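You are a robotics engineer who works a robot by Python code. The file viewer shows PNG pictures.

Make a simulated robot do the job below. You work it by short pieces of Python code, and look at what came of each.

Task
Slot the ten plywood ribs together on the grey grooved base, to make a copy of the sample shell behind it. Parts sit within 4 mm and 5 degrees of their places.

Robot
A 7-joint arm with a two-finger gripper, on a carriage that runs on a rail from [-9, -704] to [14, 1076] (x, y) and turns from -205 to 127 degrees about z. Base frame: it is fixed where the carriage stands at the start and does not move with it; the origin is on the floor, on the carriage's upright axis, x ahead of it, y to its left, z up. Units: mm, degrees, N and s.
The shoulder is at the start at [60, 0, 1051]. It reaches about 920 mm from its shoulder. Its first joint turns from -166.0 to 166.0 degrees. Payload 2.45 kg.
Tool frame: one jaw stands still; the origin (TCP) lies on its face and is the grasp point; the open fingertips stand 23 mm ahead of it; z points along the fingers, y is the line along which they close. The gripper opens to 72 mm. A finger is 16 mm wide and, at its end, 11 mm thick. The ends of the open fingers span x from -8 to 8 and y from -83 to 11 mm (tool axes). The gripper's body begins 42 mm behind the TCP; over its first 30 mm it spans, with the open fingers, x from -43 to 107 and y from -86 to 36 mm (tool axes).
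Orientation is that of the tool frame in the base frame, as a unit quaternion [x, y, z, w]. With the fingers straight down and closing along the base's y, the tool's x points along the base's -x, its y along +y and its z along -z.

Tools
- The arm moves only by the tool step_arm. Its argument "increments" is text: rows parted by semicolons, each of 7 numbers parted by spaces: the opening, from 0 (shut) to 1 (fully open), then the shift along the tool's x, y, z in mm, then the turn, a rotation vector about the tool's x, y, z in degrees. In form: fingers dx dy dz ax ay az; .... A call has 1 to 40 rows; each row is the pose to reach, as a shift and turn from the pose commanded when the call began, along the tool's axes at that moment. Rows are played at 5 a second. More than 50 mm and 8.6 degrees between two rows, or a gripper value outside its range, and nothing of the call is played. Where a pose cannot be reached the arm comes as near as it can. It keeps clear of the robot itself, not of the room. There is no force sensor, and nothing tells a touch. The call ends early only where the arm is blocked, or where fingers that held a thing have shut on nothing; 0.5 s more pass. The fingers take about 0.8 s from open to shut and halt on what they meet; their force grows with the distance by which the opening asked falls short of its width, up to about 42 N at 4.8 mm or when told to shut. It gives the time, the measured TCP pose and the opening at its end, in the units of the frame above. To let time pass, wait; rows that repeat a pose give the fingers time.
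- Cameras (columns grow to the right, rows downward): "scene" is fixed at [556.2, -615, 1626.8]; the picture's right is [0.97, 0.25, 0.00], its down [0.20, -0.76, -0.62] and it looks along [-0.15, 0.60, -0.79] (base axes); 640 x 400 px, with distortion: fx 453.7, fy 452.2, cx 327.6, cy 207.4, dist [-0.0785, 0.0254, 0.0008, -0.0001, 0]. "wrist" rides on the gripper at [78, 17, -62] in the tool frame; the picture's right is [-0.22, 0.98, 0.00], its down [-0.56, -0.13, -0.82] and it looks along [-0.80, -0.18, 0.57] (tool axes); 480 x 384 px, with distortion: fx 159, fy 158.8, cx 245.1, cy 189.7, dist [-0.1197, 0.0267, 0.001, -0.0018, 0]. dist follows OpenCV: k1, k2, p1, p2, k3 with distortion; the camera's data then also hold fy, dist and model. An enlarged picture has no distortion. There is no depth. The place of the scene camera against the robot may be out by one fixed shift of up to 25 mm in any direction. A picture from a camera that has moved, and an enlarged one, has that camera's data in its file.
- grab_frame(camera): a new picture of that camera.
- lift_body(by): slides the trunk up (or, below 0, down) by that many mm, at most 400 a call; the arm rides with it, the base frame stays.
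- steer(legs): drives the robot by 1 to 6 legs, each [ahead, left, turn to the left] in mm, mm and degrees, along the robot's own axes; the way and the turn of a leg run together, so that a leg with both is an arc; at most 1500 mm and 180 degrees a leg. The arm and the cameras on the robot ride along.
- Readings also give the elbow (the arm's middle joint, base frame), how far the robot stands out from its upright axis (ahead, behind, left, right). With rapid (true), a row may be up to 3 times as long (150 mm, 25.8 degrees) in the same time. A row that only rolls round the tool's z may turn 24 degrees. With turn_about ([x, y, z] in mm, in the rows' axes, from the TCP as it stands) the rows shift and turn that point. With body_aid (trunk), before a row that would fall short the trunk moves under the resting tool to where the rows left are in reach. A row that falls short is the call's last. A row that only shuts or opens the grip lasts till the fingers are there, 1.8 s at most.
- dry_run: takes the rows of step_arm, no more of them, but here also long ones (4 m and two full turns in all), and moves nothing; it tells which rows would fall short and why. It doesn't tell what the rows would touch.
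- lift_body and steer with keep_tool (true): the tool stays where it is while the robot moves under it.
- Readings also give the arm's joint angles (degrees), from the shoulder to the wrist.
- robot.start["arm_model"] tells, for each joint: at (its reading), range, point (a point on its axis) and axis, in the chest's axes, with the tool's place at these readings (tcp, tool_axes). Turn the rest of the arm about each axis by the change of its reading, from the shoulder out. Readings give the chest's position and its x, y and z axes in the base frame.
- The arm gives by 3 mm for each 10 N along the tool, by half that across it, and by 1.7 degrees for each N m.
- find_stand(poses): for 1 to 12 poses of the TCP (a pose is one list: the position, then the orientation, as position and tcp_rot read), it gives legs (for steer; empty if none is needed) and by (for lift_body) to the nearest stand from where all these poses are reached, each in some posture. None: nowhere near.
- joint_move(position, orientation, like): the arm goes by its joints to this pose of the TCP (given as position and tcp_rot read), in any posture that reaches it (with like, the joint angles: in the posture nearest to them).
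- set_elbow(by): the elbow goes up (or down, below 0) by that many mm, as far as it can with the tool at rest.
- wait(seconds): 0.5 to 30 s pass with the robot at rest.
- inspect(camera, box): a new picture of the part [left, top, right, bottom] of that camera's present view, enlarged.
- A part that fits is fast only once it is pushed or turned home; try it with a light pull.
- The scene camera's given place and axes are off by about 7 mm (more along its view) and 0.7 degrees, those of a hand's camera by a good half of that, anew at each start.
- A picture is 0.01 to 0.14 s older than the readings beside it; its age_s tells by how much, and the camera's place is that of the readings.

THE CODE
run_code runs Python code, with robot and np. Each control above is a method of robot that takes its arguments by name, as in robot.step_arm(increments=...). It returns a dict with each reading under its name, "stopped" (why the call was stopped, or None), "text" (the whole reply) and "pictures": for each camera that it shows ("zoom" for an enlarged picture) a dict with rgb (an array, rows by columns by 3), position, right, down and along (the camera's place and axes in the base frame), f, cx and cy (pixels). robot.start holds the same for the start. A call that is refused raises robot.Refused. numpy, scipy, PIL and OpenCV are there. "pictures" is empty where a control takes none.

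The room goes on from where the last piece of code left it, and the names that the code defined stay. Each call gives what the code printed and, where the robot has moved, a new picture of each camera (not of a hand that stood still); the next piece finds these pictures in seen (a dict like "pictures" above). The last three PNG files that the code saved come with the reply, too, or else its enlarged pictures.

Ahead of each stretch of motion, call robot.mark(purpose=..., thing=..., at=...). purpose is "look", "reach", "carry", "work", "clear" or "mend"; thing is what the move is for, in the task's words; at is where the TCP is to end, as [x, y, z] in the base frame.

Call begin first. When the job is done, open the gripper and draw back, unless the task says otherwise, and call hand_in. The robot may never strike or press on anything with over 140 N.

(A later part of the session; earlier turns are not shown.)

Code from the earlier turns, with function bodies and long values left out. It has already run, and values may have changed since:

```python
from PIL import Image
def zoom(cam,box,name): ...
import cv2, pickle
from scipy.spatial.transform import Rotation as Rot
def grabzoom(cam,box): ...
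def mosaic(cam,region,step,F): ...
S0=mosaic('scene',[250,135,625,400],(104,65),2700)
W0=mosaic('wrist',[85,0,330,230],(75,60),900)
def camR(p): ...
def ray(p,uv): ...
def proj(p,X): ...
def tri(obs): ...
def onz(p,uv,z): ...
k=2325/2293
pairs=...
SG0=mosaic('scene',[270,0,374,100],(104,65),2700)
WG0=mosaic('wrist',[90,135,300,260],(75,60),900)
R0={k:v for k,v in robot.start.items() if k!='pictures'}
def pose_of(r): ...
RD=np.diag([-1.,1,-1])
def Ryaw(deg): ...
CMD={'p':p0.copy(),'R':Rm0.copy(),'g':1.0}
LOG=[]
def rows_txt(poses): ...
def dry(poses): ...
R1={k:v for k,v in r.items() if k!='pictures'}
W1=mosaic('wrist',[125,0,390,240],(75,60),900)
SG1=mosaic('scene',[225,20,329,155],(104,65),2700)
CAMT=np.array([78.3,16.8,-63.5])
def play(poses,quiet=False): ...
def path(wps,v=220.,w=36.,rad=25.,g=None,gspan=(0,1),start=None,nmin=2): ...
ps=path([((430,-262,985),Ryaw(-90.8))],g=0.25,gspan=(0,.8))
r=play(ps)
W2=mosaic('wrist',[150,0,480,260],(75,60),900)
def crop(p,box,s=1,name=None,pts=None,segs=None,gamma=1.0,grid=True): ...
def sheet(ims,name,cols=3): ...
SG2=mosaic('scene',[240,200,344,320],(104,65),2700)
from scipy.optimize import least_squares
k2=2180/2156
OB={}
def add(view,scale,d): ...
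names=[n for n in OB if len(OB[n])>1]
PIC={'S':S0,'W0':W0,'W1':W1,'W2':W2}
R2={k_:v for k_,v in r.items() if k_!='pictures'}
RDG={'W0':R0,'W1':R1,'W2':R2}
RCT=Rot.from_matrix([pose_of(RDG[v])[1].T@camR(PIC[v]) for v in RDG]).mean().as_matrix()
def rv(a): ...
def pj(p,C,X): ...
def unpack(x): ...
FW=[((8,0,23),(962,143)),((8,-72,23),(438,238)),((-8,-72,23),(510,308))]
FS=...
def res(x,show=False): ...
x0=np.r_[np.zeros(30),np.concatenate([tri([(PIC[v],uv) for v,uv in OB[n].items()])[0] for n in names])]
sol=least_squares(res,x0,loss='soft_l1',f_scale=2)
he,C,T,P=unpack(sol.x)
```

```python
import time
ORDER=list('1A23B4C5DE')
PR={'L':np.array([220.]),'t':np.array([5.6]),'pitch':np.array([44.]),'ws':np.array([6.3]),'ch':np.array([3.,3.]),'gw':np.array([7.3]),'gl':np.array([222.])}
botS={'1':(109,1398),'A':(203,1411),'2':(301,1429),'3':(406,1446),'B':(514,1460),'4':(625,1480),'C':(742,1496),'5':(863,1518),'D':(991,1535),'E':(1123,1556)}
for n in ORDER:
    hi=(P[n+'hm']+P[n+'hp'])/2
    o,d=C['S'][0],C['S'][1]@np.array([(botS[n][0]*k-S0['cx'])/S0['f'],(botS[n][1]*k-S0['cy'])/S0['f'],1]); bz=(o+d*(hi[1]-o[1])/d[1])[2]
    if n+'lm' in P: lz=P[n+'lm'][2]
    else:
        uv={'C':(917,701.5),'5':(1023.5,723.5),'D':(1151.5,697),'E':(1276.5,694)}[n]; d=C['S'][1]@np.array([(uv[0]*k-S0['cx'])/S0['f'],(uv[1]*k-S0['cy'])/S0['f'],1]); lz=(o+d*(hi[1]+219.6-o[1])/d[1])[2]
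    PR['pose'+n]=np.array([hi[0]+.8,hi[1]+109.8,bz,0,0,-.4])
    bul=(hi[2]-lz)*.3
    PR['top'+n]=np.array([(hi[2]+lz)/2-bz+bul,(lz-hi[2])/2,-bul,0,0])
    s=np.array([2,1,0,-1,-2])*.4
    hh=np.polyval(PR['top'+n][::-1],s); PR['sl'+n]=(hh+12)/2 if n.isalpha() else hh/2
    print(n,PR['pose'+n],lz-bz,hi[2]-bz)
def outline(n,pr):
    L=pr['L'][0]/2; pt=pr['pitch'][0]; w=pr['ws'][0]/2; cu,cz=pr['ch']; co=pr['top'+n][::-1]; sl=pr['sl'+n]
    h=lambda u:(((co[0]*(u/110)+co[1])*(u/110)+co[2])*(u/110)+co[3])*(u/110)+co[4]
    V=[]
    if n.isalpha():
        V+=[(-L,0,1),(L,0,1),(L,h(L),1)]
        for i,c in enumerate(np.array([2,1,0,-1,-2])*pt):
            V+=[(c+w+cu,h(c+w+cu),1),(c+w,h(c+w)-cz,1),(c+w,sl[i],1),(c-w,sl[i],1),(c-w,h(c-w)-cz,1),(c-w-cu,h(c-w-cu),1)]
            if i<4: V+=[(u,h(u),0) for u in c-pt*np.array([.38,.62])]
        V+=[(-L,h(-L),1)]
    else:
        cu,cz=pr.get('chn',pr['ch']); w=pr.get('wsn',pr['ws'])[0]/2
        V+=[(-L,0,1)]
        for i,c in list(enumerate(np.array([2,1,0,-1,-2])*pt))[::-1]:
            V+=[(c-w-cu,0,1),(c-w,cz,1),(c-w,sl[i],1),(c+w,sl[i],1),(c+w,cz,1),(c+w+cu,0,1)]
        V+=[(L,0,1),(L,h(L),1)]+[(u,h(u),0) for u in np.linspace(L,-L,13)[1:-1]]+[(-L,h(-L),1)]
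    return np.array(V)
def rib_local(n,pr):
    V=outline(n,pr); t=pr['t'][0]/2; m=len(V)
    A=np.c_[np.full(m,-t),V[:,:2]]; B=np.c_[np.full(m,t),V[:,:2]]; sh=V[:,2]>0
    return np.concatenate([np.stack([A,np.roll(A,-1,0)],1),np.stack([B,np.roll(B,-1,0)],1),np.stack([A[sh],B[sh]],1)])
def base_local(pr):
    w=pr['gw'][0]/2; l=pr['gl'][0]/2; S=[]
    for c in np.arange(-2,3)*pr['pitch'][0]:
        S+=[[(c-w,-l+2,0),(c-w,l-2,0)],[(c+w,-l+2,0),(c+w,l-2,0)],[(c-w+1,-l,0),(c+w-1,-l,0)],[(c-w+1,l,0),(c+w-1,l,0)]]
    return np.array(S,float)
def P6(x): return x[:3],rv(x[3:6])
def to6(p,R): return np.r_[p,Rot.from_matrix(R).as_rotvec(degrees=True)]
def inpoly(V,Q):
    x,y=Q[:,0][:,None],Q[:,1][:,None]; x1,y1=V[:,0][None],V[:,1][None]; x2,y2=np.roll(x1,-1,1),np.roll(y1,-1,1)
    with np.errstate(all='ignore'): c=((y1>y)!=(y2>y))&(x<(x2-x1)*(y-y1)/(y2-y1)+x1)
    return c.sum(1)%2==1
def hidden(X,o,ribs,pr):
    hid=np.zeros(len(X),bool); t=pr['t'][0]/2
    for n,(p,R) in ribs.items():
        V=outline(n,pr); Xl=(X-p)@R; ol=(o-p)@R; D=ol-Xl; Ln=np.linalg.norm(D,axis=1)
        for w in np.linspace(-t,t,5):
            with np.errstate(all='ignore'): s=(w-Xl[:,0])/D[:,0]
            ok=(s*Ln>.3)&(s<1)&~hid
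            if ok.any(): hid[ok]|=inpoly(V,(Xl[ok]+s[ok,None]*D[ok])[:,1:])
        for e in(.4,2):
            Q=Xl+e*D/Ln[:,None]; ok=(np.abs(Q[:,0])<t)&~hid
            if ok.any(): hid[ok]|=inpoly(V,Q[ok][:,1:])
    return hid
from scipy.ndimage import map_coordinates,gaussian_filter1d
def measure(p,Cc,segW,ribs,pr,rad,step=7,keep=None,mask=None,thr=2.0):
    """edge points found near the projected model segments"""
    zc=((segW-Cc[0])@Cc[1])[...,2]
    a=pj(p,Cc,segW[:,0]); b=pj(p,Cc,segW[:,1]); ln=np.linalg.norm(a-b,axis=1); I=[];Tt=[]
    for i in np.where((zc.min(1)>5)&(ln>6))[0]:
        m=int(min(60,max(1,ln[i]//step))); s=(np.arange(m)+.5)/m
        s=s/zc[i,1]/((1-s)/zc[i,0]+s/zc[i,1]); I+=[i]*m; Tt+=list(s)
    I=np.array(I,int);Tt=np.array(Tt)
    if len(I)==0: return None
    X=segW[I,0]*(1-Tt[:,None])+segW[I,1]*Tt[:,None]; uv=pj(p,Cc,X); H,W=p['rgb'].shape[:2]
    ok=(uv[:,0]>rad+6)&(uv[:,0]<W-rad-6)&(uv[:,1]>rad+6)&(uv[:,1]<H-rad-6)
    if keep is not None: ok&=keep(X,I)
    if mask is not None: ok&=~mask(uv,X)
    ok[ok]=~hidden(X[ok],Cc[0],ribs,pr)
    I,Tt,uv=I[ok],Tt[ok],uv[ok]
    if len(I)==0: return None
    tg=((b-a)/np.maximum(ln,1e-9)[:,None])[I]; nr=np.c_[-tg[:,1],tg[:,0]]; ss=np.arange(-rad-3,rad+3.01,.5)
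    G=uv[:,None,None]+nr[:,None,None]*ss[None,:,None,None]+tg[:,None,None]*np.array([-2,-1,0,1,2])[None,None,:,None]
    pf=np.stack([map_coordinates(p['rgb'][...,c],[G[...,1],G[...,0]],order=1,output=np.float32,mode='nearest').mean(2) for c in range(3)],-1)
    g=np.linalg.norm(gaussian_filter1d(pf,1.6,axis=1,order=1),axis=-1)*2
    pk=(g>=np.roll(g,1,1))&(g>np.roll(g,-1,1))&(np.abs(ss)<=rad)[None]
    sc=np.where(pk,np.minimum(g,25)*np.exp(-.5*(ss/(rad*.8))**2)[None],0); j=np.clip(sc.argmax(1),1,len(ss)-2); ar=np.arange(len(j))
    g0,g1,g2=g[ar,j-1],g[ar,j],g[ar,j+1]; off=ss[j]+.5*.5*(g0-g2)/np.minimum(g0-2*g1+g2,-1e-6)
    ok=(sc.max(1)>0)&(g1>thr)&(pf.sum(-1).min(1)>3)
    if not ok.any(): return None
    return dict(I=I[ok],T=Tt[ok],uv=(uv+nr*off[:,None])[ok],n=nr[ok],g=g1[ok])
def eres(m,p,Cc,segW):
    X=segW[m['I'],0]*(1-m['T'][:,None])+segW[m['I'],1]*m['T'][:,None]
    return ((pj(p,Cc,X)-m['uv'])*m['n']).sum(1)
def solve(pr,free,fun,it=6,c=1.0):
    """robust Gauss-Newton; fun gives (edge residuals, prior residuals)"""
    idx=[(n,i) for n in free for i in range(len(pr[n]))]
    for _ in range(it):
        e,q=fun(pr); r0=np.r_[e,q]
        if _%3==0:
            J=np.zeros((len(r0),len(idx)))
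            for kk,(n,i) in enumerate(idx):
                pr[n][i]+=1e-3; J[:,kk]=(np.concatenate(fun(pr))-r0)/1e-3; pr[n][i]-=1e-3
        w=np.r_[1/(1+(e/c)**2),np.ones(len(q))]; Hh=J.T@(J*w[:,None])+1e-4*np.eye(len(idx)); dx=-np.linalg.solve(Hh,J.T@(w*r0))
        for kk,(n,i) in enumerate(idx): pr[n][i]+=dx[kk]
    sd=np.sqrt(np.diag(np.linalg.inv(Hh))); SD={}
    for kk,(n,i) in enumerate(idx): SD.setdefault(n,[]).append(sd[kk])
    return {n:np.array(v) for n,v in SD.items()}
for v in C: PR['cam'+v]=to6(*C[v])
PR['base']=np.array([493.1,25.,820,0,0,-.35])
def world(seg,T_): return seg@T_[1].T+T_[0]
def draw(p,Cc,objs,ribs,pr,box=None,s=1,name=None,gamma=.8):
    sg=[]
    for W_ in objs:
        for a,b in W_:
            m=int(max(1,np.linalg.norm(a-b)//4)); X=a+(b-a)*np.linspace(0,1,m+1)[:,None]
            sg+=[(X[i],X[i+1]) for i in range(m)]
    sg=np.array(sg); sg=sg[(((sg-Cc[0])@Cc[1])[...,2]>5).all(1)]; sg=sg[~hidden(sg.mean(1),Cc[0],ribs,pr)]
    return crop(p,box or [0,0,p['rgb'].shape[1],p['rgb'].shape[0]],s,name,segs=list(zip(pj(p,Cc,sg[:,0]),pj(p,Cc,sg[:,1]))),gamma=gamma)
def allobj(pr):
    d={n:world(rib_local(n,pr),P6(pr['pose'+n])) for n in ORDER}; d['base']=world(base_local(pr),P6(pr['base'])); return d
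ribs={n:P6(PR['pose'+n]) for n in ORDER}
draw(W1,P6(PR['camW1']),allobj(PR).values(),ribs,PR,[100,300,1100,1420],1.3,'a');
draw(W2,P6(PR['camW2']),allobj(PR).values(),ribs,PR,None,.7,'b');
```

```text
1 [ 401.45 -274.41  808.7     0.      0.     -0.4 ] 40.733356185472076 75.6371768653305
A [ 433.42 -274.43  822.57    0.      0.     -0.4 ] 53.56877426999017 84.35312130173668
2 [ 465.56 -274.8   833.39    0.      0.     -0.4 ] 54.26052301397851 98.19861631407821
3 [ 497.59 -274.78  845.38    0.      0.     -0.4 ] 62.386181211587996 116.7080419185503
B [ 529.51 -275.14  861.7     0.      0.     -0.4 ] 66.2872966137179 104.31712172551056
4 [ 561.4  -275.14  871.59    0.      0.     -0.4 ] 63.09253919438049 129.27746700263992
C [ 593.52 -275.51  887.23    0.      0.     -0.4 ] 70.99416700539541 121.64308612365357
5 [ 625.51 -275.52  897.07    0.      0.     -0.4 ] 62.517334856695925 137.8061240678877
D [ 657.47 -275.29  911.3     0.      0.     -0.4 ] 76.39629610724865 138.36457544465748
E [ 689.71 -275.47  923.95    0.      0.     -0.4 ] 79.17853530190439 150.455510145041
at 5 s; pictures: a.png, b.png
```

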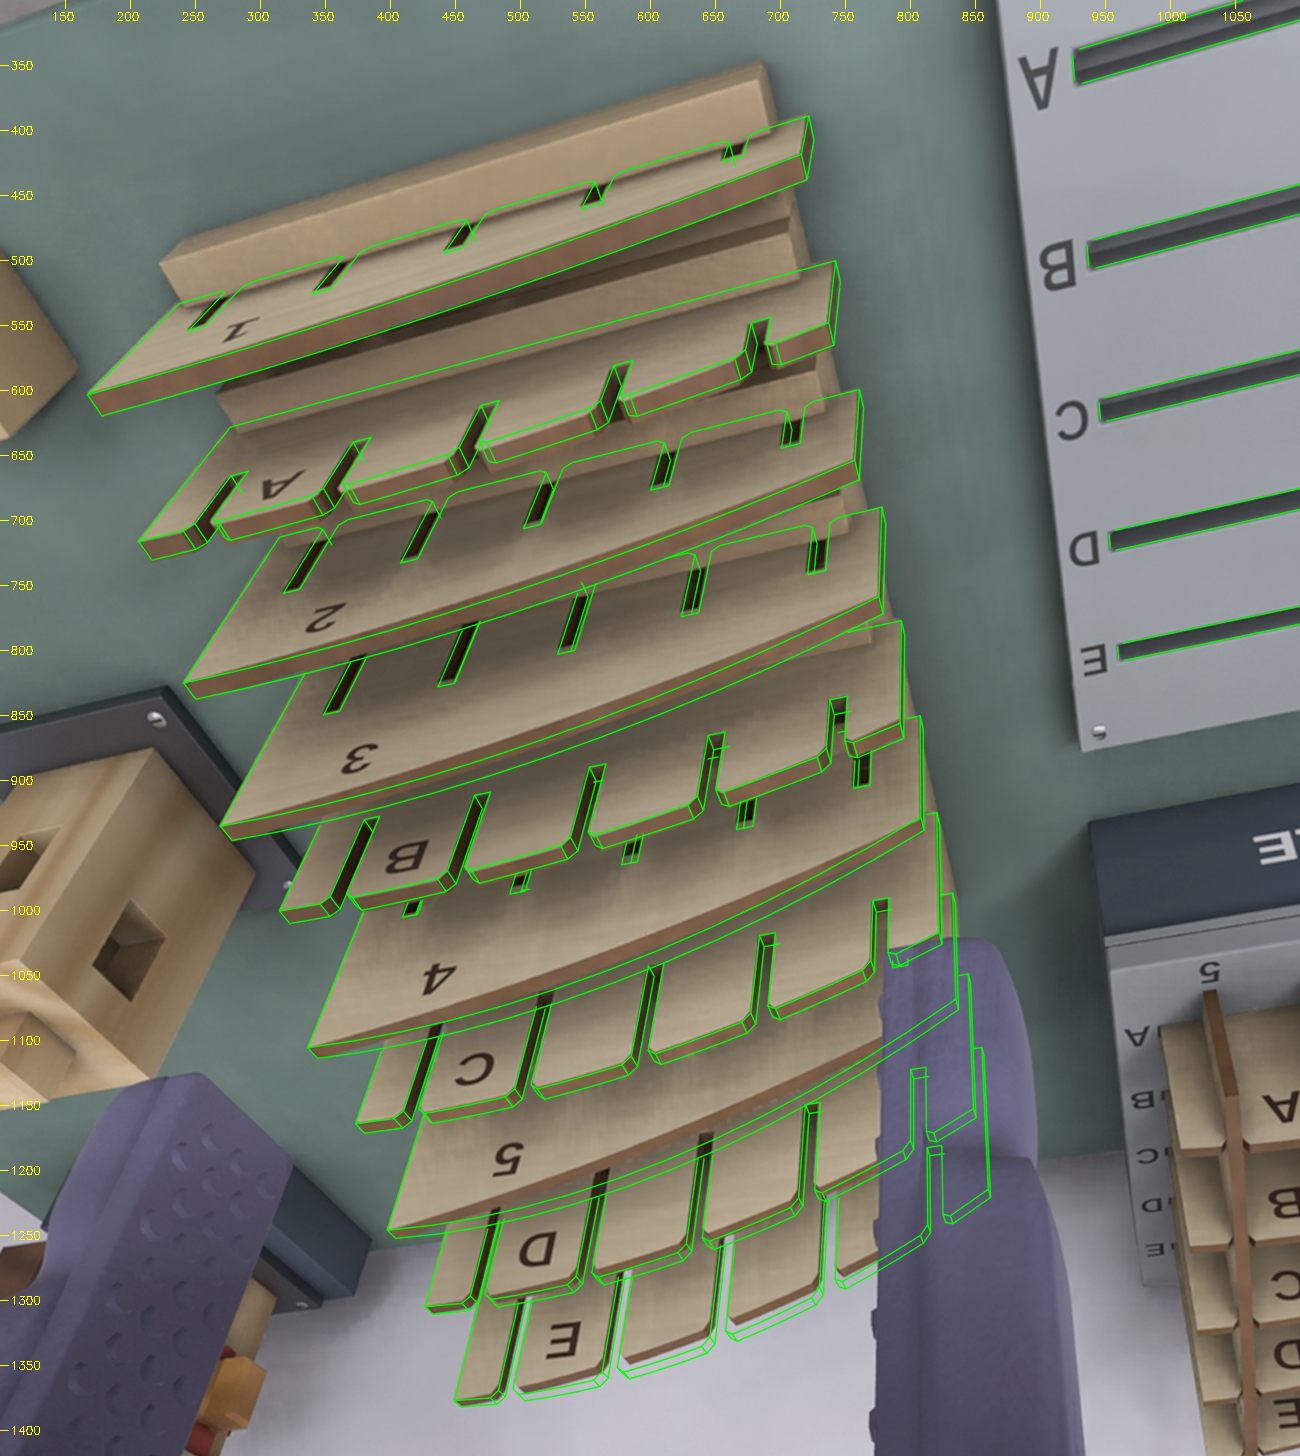

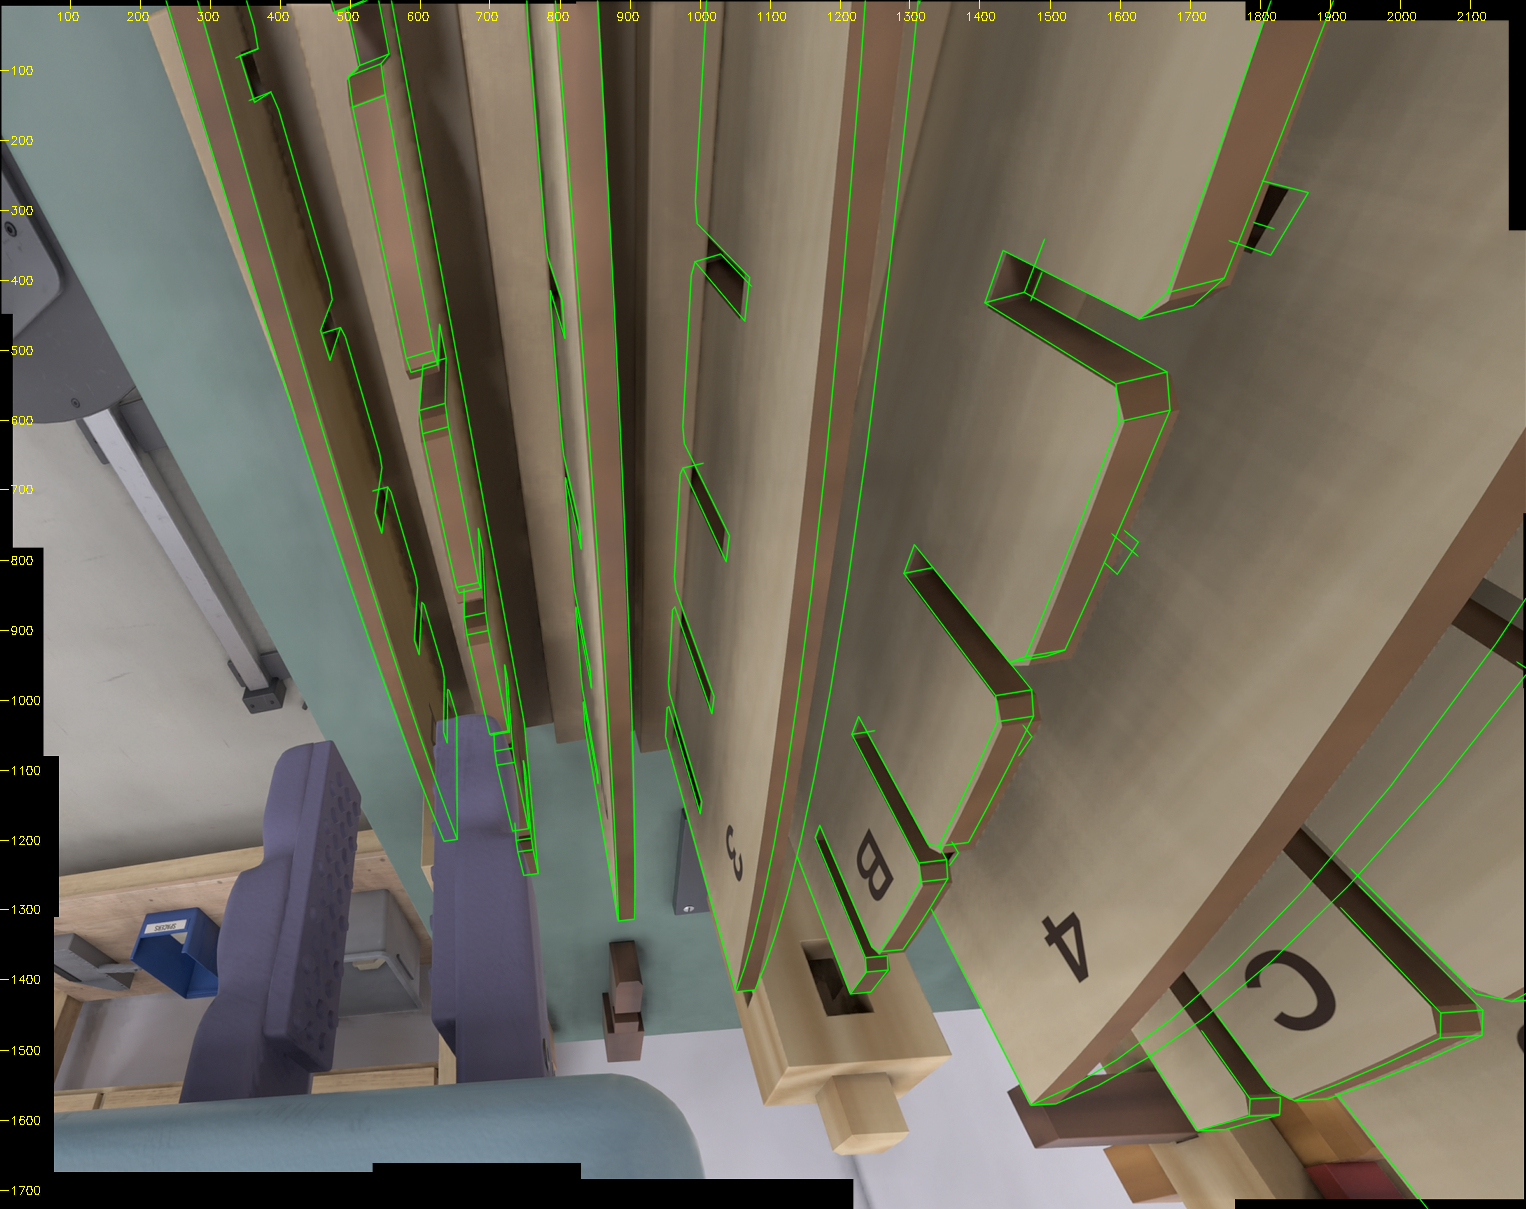

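```python
import itertools
PR['he']=to6(*he)
def boxpts(x,y,z): return np.array(list(itertools.product(x,y,z)),float)
def hand_boxes(w): return [((-9,9),(-.8,12.5),(-45,24)),((-9,9),(-w-13,-w+.8),(-45,24)),((-21,21),(-87,36),(-75,-41))]
def rayboxes(X,o,Tt,boxes):
    Xl=(X-Tt[0])@Tt[1]; ol=(o-Tt[0])@Tt[1]; D=Xl-ol; hit=np.zeros(len(X),bool)
    for b in boxes:
        b=np.array(b,float)
        with np.errstate(all='ignore'): t0=(b[:,0]-ol)/D; t1=(b[:,1]-ol)/D
        lo=np.minimum(t0,t1).max(1); hi=np.maximum(t0,t1).min(1); hit|=(lo<hi)&(lo<1)&(hi>0)
    return hit
def tool_from_cam(Cc,pr):
    hp,hR=P6(pr['he']); Rt=Cc[1]@hR.T; return Cc[0]-Rt@hp,Rt
def wmask(Cc,w,pr):
    Tt=tool_from_cam(Cc,pr); return lambda uv,X: rayboxes(X,Cc[0],Tt,hand_boxes(w))
WID={'W0':72,'W1':72,'W2':18}
def rackkeep(n,pr):
    p,R=P6(pr['pose'+n])
    def f(X,I):
        l=(X-p)@R; return (l[:,2]>16)|(np.abs(l[:,1])>108)
    return f
for n in ORDER:
    best=[]; t0=PR['top'+n].copy()
    for db in np.arange(-12,4,.5):
        PR['top'+n]=t0+[db,0,-db,0,0]; sc=0
        for v in('W0','W1'):
            Cc=P6(PR['cam'+v]); sw=world(rib_local(n,PR),P6(PR['pose'+n]))
            m=measure(PIC[v],Cc,sw,{n:ribs[n]},PR,2,keep=rackkeep(n,PR),mask=wmask(Cc,72,PR)); sc+=np.minimum(m['g'],20).sum()
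        best.append((sc,db))
    db=max(best)[1]; PR['top'+n]=t0+[db,0,-db,0,0]; print(n,db,end='; ')
    hh=np.polyval(PR['top'+n][::-1],np.array([2,1,0,-1,-2])*.4); PR['sl'+n]=(hh+12)/2 if n.isalpha() else hh/2
def collect(rad):
    ob=allobj(PR); ribs={n:P6(PR['pose'+n]) for n in ORDER}; M=[]
    for v in PIC:
        Cc=P6(PR['cam'+v])
        for n in ob:
            m=measure(PIC[v],Cc,ob[n],ribs,PR,rad*(2 if v=='W2' else 1),step=10 if v!='W2' else 18,keep=rackkeep(n,PR) if n!='base' else None,mask=wmask(Cc,WID[v],PR) if v!='S' else None,thr=3)
            if m: M.append((v,n,m))
    return M
def rerr(A,B): return Rot.from_matrix(A@B.T).as_rotvec(degrees=True)
def fun(pr):
    ob=allobj(pr); Cs={v:P6(pr['cam'+v]) for v in PIC}
    e=np.concatenate([eres(m,PIC[v],Cs[v],ob[n])*(1.5 if n!='base' else .8) for v,n,m in M]); hp,hR=P6(pr['he'])
    q=[(hp-CAMT)/3,rerr(hR,RCT)/.3,(pr['L']-220)/.02]; Ts={}
    for v in RDG:
        Tt=Ts[v]=tool_from_cam(Cs[v],pr); pm,Rm=pose_of(RDG[v]); Rt=camR(PIC[v])@RCT.T
        q+=[(Tt[0]-pm)/.7,rerr(Tt[1],Rm)/.12,(Tt[0]-(PIC[v]['position']-Rt@CAMT))/.7,rerr(Tt[1],Rt)/.1]
    q+=[(pj(WG0,(hp,hR),np.array(X,float))[0]-uv)/4 for X,uv in FW]
    q+=[(pj(p,Cs['S'],Ts[v][0]+Ts[v][1]@np.array(X,float))[0]-uv)/2.5 for p,v,X,uv in FS]
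    for n in ORDER:
        hh=np.polyval(pr['top'+n][::-1],np.array([2,1,0,-1,-2])*.4)
        q+=[(pr['sl'+n]-((hh+12)/2 if n.isalpha() else hh/2))/2,pr['top'+n][3:]/2,pr['pose'+n][3:4]/.03]
    q+=[pr['base'][3:5]/.02]
    return e,np.concatenate(q)
t_=time.time()
for rad in(5,3):
    M=collect(rad); SD=solve(PR,list(PR),fun,it=3); e,q=fun(PR); print(rad,len(e),np.median(np.abs(e)),time.time()-t_)
for n in PR: print(n,PR[n],SD[n])
```

```text
1 -0.5; A 3.5; 2 -4.0; 3 -8.0; B 1.5; 4 -9.5; C -0.5; 5 -12.0; D -3.0; E -6.5; 5 8125 0.20800735578279178 2.050419807434082
3 8145 0.1953795674045663 4.016726732254028
L [220.] [0.02]
t [6.03] [0.]
pitch [43.98] [0.01]
ws [6.58] [0.01]
ch [2.43 3.65] [0.01 0.02]
gw [7.7] [0.03]
gl [221.68] [0.21]
pose1 [ 402.03 -273.66  808.38   -0.      0.06   -0.34] [0.49 0.37 0.62 0.03 0.05 0.15]
top1 [ 66.78 -16.57  -7.65   0.08  -0.35] [0.47 0.18 0.42 0.22 0.45]
sl1 [24.16 29.25 33.3  35.93 37.56] [0.52 0.56 0.63 0.62 0.67]
poseA [ 434.04 -273.88  823.44   -0.      0.     -0.34] [0.48 0.39 0.67 0.03 0.05 0.15]
topA [ 82.86 -14.53 -13.94  -0.05  -0.05] [0.54 0.17 0.39 0.23 0.42]
slA [37.79 44.1  48.04 49.78 49.42] [0.59 0.62 0.65 0.63 0.61]
pose2 [ 466.01 -274.08  834.48   -0.01    0.03   -0.35] [0.48 0.44 0.6  0.03 0.05 0.15]
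top2 [ 83.4  -21.84  -8.06   0.05  -0.01] [0.44 0.2  0.47 0.25 0.47]
sl2 [30.05 36.23 41.46 45.2  47.6 ] [0.64 0.6  0.61 0.62 0.63]
pose3 [ 497.99 -274.24  847.41   -0.      0.03   -0.35] [0.48 0.49 0.58 0.03 0.05 0.15]
top3 [ 95.64 -26.97  -7.92  -0.05  -0.05] [0.41 0.12 0.22 0.16 0.28]
sl3 [34.3  41.7  47.7  52.37 55.84] [0.59 0.45 0.47 0.51 0.53]
poseB [ 529.95 -274.43  862.34    0.01    0.05   -0.34] [0.47 0.55 0.58 0.02 0.05 0.15]
topB [ 97.66 -19.74 -14.    -0.03   0.01] [0.39 0.07 0.12 0.11 0.18]
slB [43.12 50.4  55.39 58.19 58.89] [0.48 0.39 0.4  0.41 0.44]
pose4 [ 562.03 -274.64  873.15    0.      0.     -0.36] [0.47 0.61 0.58 0.03 0.05 0.15]
top4 [103.69 -32.09  -8.01  -0.06  -0.09] [0.38 0.07 0.13 0.1  0.16]
sl4 [36.31 44.89 51.87 57.62 62.18] [0.54 0.39 0.54 0.54 0.42]
poseC [ 594.03 -274.89  888.16   -0.01    0.01   -0.35] [0.47 0.68 0.57 0.02 0.05 0.15]
topC [109.88 -24.92 -14.12  -0.02   0.06] [0.38 0.13 0.21 0.17 0.23]
slC [47.24 55.5  61.66 65.44 65.39] [0.46 0.45 0.46 0.46 0.6 ]
pose5 [ 625.91 -275.07  899.13   -0.      0.05   -0.32] [0.47 0.75 0.58 0.03 0.05 0.15]
top5 [107.06 -37.17  -8.37  -0.13   0.17] [0.39 0.22 0.53 0.28 0.54]
sl5 [36.08 46.03 53.68 60.29 65.84] [0.62 1.47 1.39 1.38 1.32]
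poseD [ 657.92 -275.27  914.14   -0.01    0.04   -0.34] [0.47 0.82 0.58 0.03 0.05 0.15]
topD [119.38 -30.27 -14.04   0.11  -0.03] [0.37 0.17 0.38 0.22 0.41]
slD [48.59 59.44 66.42 71.41 74.04] [0.93 0.46 0.42 0.5  0.53]
poseE [ 689.87 -275.49  927.17   -0.01    0.06   -0.35] [0.47 0.9  0.59 0.03 0.05 0.15]
topE [126.22 -35.48 -13.93   0.14  -0.04] [0.36 0.16 0.36 0.2  0.39]
slE [51.12 61.47 69.88 75.93 79.43] [0.43 0.45 0.46 0.46 0.48]
camS [ 571.35 -618.57 1637.84 -140.99  -19.2     5.65] [1.37 0.67 0.47 0.03 0.18 0.09]
camW0 [ 313.95   26.8  1291.21  102.23   81.99   42.96] [0.57 0.4  0.43 0.09 0.16 0.08]
camW1 [ 312.81 -112.47 1291.05  102.26   81.85   42.91] [0.37 0.39 0.42 0.09 0.15 0.08]
camW2 [ 450.53 -183.67 1046.28  124.26  -14.66   -7.65] [0.34 0.41 0.41 0.03 0.17 0.09]
base [493.53  25.55 821.56  -0.     0.01  -0.34] [0.63 0.5  0.44 0.02 0.02 0.15]
he [ 79.6   19.11 -61.03 -39.22 -48.65  93.61] [0.3  0.29 0.29 0.07 0.09 0.14]
at 5 s; pictures: none, as the robot has not moved
```

```python
import copy; PR0=copy.deepcopy(PR)
YAW=-0.34
Tnow=tool_from_cam(P6(PR['camW2']),PR); print(Tnow[0],rerr(Tnow[1],CMD['R']))
OFF={'p':Tnow[0]-CMD['p'],'R':Tnow[1]@CMD['R'].T}   # true = cmd + OFF
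def tocmd(p,R): return (np.array(p,float)-OFF['p'],OFF['R'].T@R)
def htop(n,u): return np.polyval(PR['top'+n][::-1],u/110)
def grasp_pose(n,u=22,depth=30,gap=0.0):
    p,R=P6(PR0['pose'+n]); R=rv([0,0,YAW]); return p+R@np.array([3+gap,u,htop(n,u)-depth+23]),Ryaw(-90+YAW)
STATIC=list(ORDER); INRACK=set(ORDER)
def wshot(region=(150,0,400,215)):
    import io,contextlib
    with contextlib.redirect_stdout(io.StringIO()): return mosaic('wrist',list(region),(75,60),900)
def sshot(region):
    import io,contextlib
    with contextlib.redirect_stdout(io.StringIO()): return mosaic('scene',list(region),(104,65),2700)
ZB=822.0
def keepfor(n,pr): 
    if n=='base': return None
    if n in INRACK: return rackkeep(n,pr)
    return lambda X,I: X[:,2]>ZB+1.5
def track(p,w,use,T0=None,rads=(14,8,4,3),occ=None):
    """wrist camera pose from parts that stand still"""
    T0=T0 or (CMD['p']+OFF['p'],OFF['R']@CMD['R']); hp,hR=P6(PR['he'])
    c0=to6(T0[0]+T0[1]@hp,T0[1]@hR); pr={'c':c0.copy()}; ob=allobj(PR); ribs={n:P6(PR['pose'+n]) for n in (occ or ORDER)}
    for rad in rads:
        Cc=P6(pr['c']); Ms=[(n,measure(p,Cc,ob[n],ribs,PR,rad,step=14,keep=keepfor(n,PR),mask=wmask(Cc,w,PR),thr=3)) for n in use]; Ms=[a for a in Ms if a[1]]
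        f=lambda pr:(np.concatenate([eres(m,p,P6(pr['c']),ob[n]) for n,m in Ms]),(pr['c']-c0)/[1,1,1,.2,.2,.2])
        sd=solve(pr,['c'],f,it=6,c=max(.7,rad/5))
    e=f(pr)[0]; Tt=tool_from_cam(P6(pr['c']),PR)
    print('track n',len(e),'med %.2f'%np.median(np.abs(e)),'in %.2f'%np.mean(np.abs(e)<1),'tool',Tt[0],'true-cmd',Tt[0]-CMD['p'],rerr(Tt[1],CMD['R']))
    return P6(pr['c']),Tt
gp,gR=grasp_pose('A',gap=0.3); print(gp)
robot.mark(purpose='reach',thing='plywood rib A',at=gp.tolist())
r=play(path([tocmd(gp+[2.2,0,42],gR),tocmd(gp+[1.5,0,10],gR),tocmd(gp,gR)],v=90,rad=12))
t_=time.time(); W3=wshot(); print(time.time()-t_)
C3,T3=track(W3,18,ORDER); print('err',T3[0]-gp,rerr(T3[1],gR))
draw(W3,C3,allobj(PR).values(),{n:P6(PR['pose'+n]) for n in ORDER},PR,None,.8,'a');
```

```text
[ 429.88 -262.95  985.32] [-0.02  0.12 -0.22]
[ 437.47 -251.9   895.83]
t 7.5 cmd [ 437.59 -250.95  895.51] read-cmd [-0.39 -0.45  0.69] cam-cmd [ 0.38 -1.79 -0.67] rot [-0.18  0.28 -0.36] w 17.8 j [14.7, 33.1, -2.0, 127.7, -2.6, 22.3, 65.4] trunk [-534.0, 56.0]
8.350478649139404
track n 850 med 0.27 in 0.93 tool [ 438.63 -252.48  896.32] true-cmd [ 1.04 -1.53  0.81] [-0.1   0.22 -0.26]
err [ 1.16 -0.58  0.49] [-0.08  0.1  -0.05]
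at 7 s; pictures: scene, wrist, a.png
```

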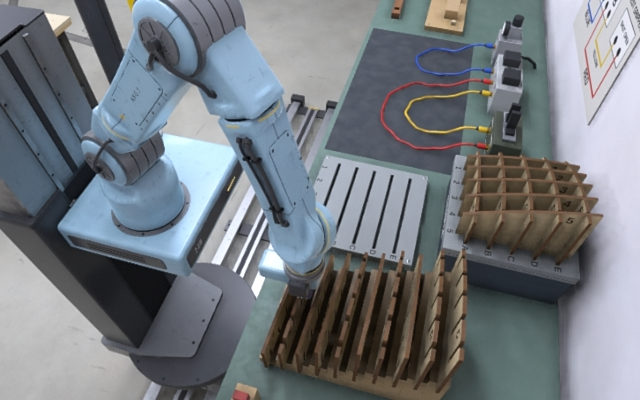

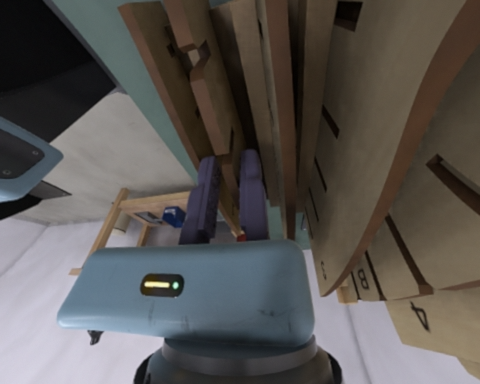

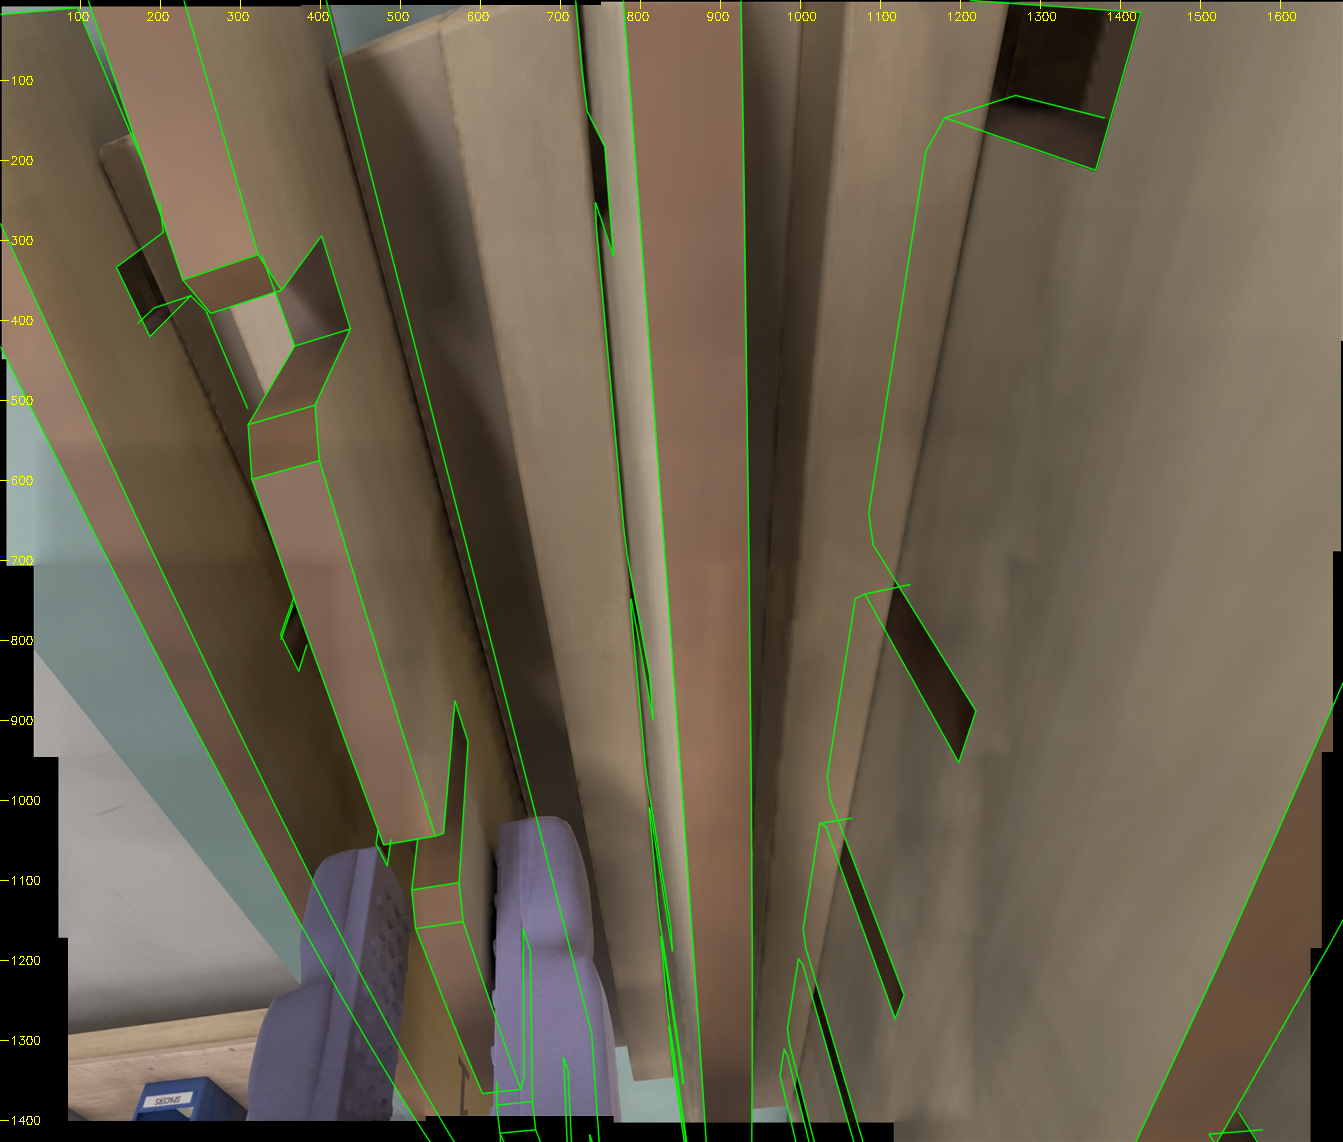

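```python
def setoff(Tt): OFF['p']=Tt[0]-CMD['p']; OFF['R']=Tt[1]@CMD['R'].T
setoff(T3)
pc=CMD['p']+[-1.6,0,0]
r=play([(pc,CMD['R'],.17),(pc,CMD['R'],0.0),(pc,CMD['R'],0.0)])
def fitrib(p,Cc,n,T0,w,rads=(14,8,4,3),keep=None,extra=(),occ=None,sig=(2,2,2,1,1,1),quiet=False):
    """pose of rib n from the wrist picture (and other (picture, camera, mask) views)"""
    x0=to6(*T0); pr={'x':x0.copy()}; loc=rib_local(n,PR); views=([(p,Cc,wmask(Cc,w,PR))] if p is not None else [])+list(extra)
    for rad in rads:
        ribs={m:P6(PR['pose'+m]) for m in (occ or ORDER)}; ribs[n]=P6(pr['x'])
        Ms=[(pp,cc,measure(pp,cc,world(loc,ribs[n]),ribs,PR,rad if pp['f']<2000 else min(rad,6),step=10,keep=keep,mask=mk,thr=2.5)) for pp,cc,mk in views]; Ms=[a for a in Ms if a[2]]
        f=lambda pr:(np.concatenate([eres(m,pp,cc,world(loc,P6(pr['x']))) for pp,cc,m in Ms]),(pr['x']-x0)/np.array(sig))
        sd=solve(pr,['x'],f,it=6,c=max(.7,rad/5))
    e=f(pr)[0]
    if not quiet: print('rib',n,'n',[len(a[2]['I']) for a in Ms],'med %.2f'%np.median(np.abs(e)),'in %.2f'%np.mean(np.abs(e)<1),pr['x'],'sd',sd['x'])
    return P6(pr['x'])
def rel(A,B): return A[1].T@(B[0]-A[0]),A[1].T@B[1]
def comp(A,B): return A[0]+A[1]@B[0],A[1]@B[1]
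def inv(A): return -A[1].T@A[0],A[1].T
RG=Ryaw(-90).T
def showin(H): print('  in hand',H[0],rerr(H[1],RG))
W4=wshot(); C4,T4=track(W4,6,[n for n in ORDER if n!='A'])
TA=fitrib(W4,C4,'A',P6(PR['poseA']),6,keep=rackkeep('A',PR)); print(to6(*TA)-PR['poseA'])
HOLD=rel(T4,TA); showin(HOLD)
```

```text
t 8.3 cmd [ 435.99 -250.95  895.51] read-cmd [ 0.51 -1.85 -0.01] cam-cmd [-1.02 -2.79 -0.47] rot [-0.02 -0.2  -0.2 ] w 6.1 j [15.3, 32.9, -1.6, 128.3, -2.3, 21.4, 65.2] trunk [-534.0, 56.0]
track n 588 med 0.24 in 0.98 tool [ 436.36 -252.61  895.65] true-cmd [ 0.38 -1.66  0.14] [-0.04 -0.17 -0.07]
rib A n [336] med 0.21 in 0.99 [ 434.14 -273.76  823.52   -0.01   -0.35    0.03] sd [0.05 0.06 0.07 0.05 0.04 0.02]
[ 0.1   0.11  0.08 -0.01 -0.35  0.37]
  in hand [-21.14  -2.51  72.13] [-0.06  0.01 -0.22]
at 8 s; pictures: scene, wrist, 168_zoom.png, 169_zoom.png, 170_zoom.png
```

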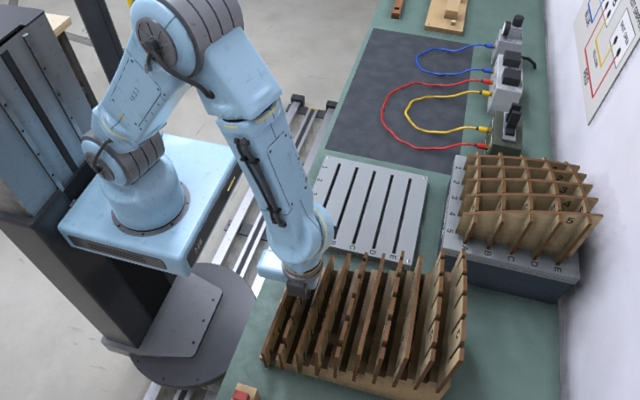

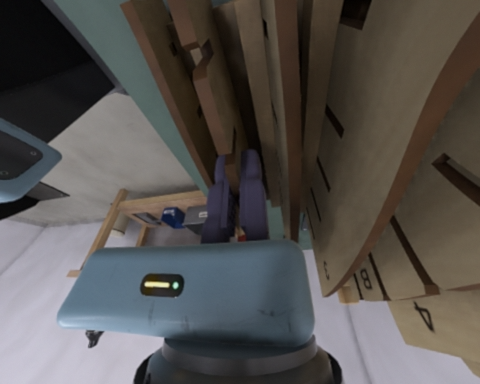

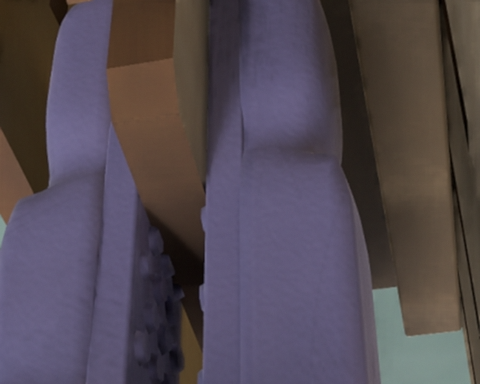

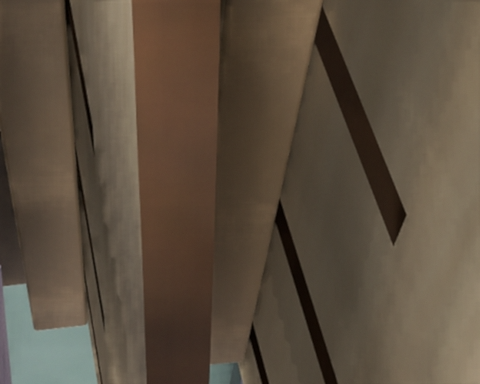

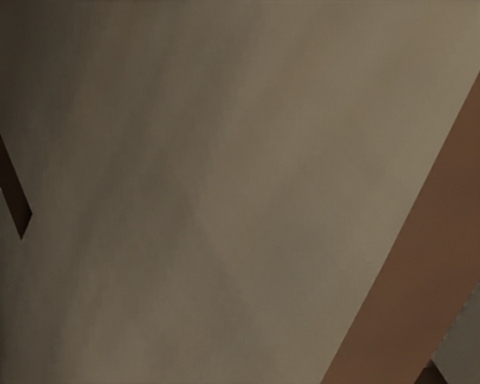

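```python
BC=np.array([PR0['base'][0],PR0['base'][1],ZB]); RB=rv([0,0,YAW])
def place(n,h):
    """rib pose with its lower edge h above the base's top"""
    if n.isalpha(): return BC+RB@np.array([('ABCDE'.index(n)-2)*44.,0,h]),RB
    return BC+RB@np.array([0,(3-int(n))*44.,h]),rv([0,0,90+YAW])
def toolfor(Trib): return comp(Trib,inv(HOLD))
OFF['p']=np.array([.4,-1.4,.4]); OFF['R']=rv([-.05,0,-.2])
tp,tR=tocmd(*toolfor(place('A',5))); print(tp)
robot.mark(purpose='carry',thing='plywood rib A',at=toolfor(place('A',-12))[0].tolist())
c=CMD['p']
ps=path([(c+[0,0,75],CMD['R']),(np.r_[tp[:2],c[2]+55],tR),(tp,tR)],v=170,rad=40); print(len(ps))
r=play(ps)
INRACK.discard('A'); PR['poseA']=to6(*place('A',5))
W5=wshot((130,0,400,215)); S5=sshot((285,140,435,280))
C5,T5=track(W5,6,['base']+sorted(INRACK))
TA=fitrib(W5,C5,'A',comp(T5,HOLD),6); showin(rel(T5,TA)); print(to6(*TA)-to6(*place('A',5)))
PR['poseA']=to6(*TA)
CS=P6(PR['camS'])
def ribsnow(): return {n:P6(PR['pose'+n]) for n in ORDER}
draw(W5,C5,allobj(PR).values(),ribsnow(),PR,None,.9,'a'); draw(S5,CS,allobj(PR).values(),ribsnow(),PR,None,1.5,'b');
```

```text
[407.93  48.6  898.72]
15
t 11.6 cmd [407.93  48.6  898.72] read-cmd [ 0.37 -1.    0.48] cam-cmd [-0.98 -1.35  2.04] rot [-0.04 -0.22  0.19] w 6.1 j [-29.5, 32.6, -1.4, 127.8, -3.6, 22.4, 110.7] trunk [-534.0, 56.0]
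track n 120 med 0.60 in 0.62 tool [409.19  45.97 896.21] true-cmd [ 1.26 -2.63 -2.51] [-0.94 -0.17 -0.35]
rib A n [389] med 0.21 in 0.94 [406.92  23.88 824.2   -0.75  -0.31  -0.03] sd [0.03 0.06 0.07 0.05 0.02 0.02]
  in hand [-20.99  -2.14  72.34] [-0.2   0.14 -0.68]
[ 1.38 -2.2  -2.8  -0.75 -0.31  0.31]
at 12 s; pictures: scene, wrist, a.png, b.png
```

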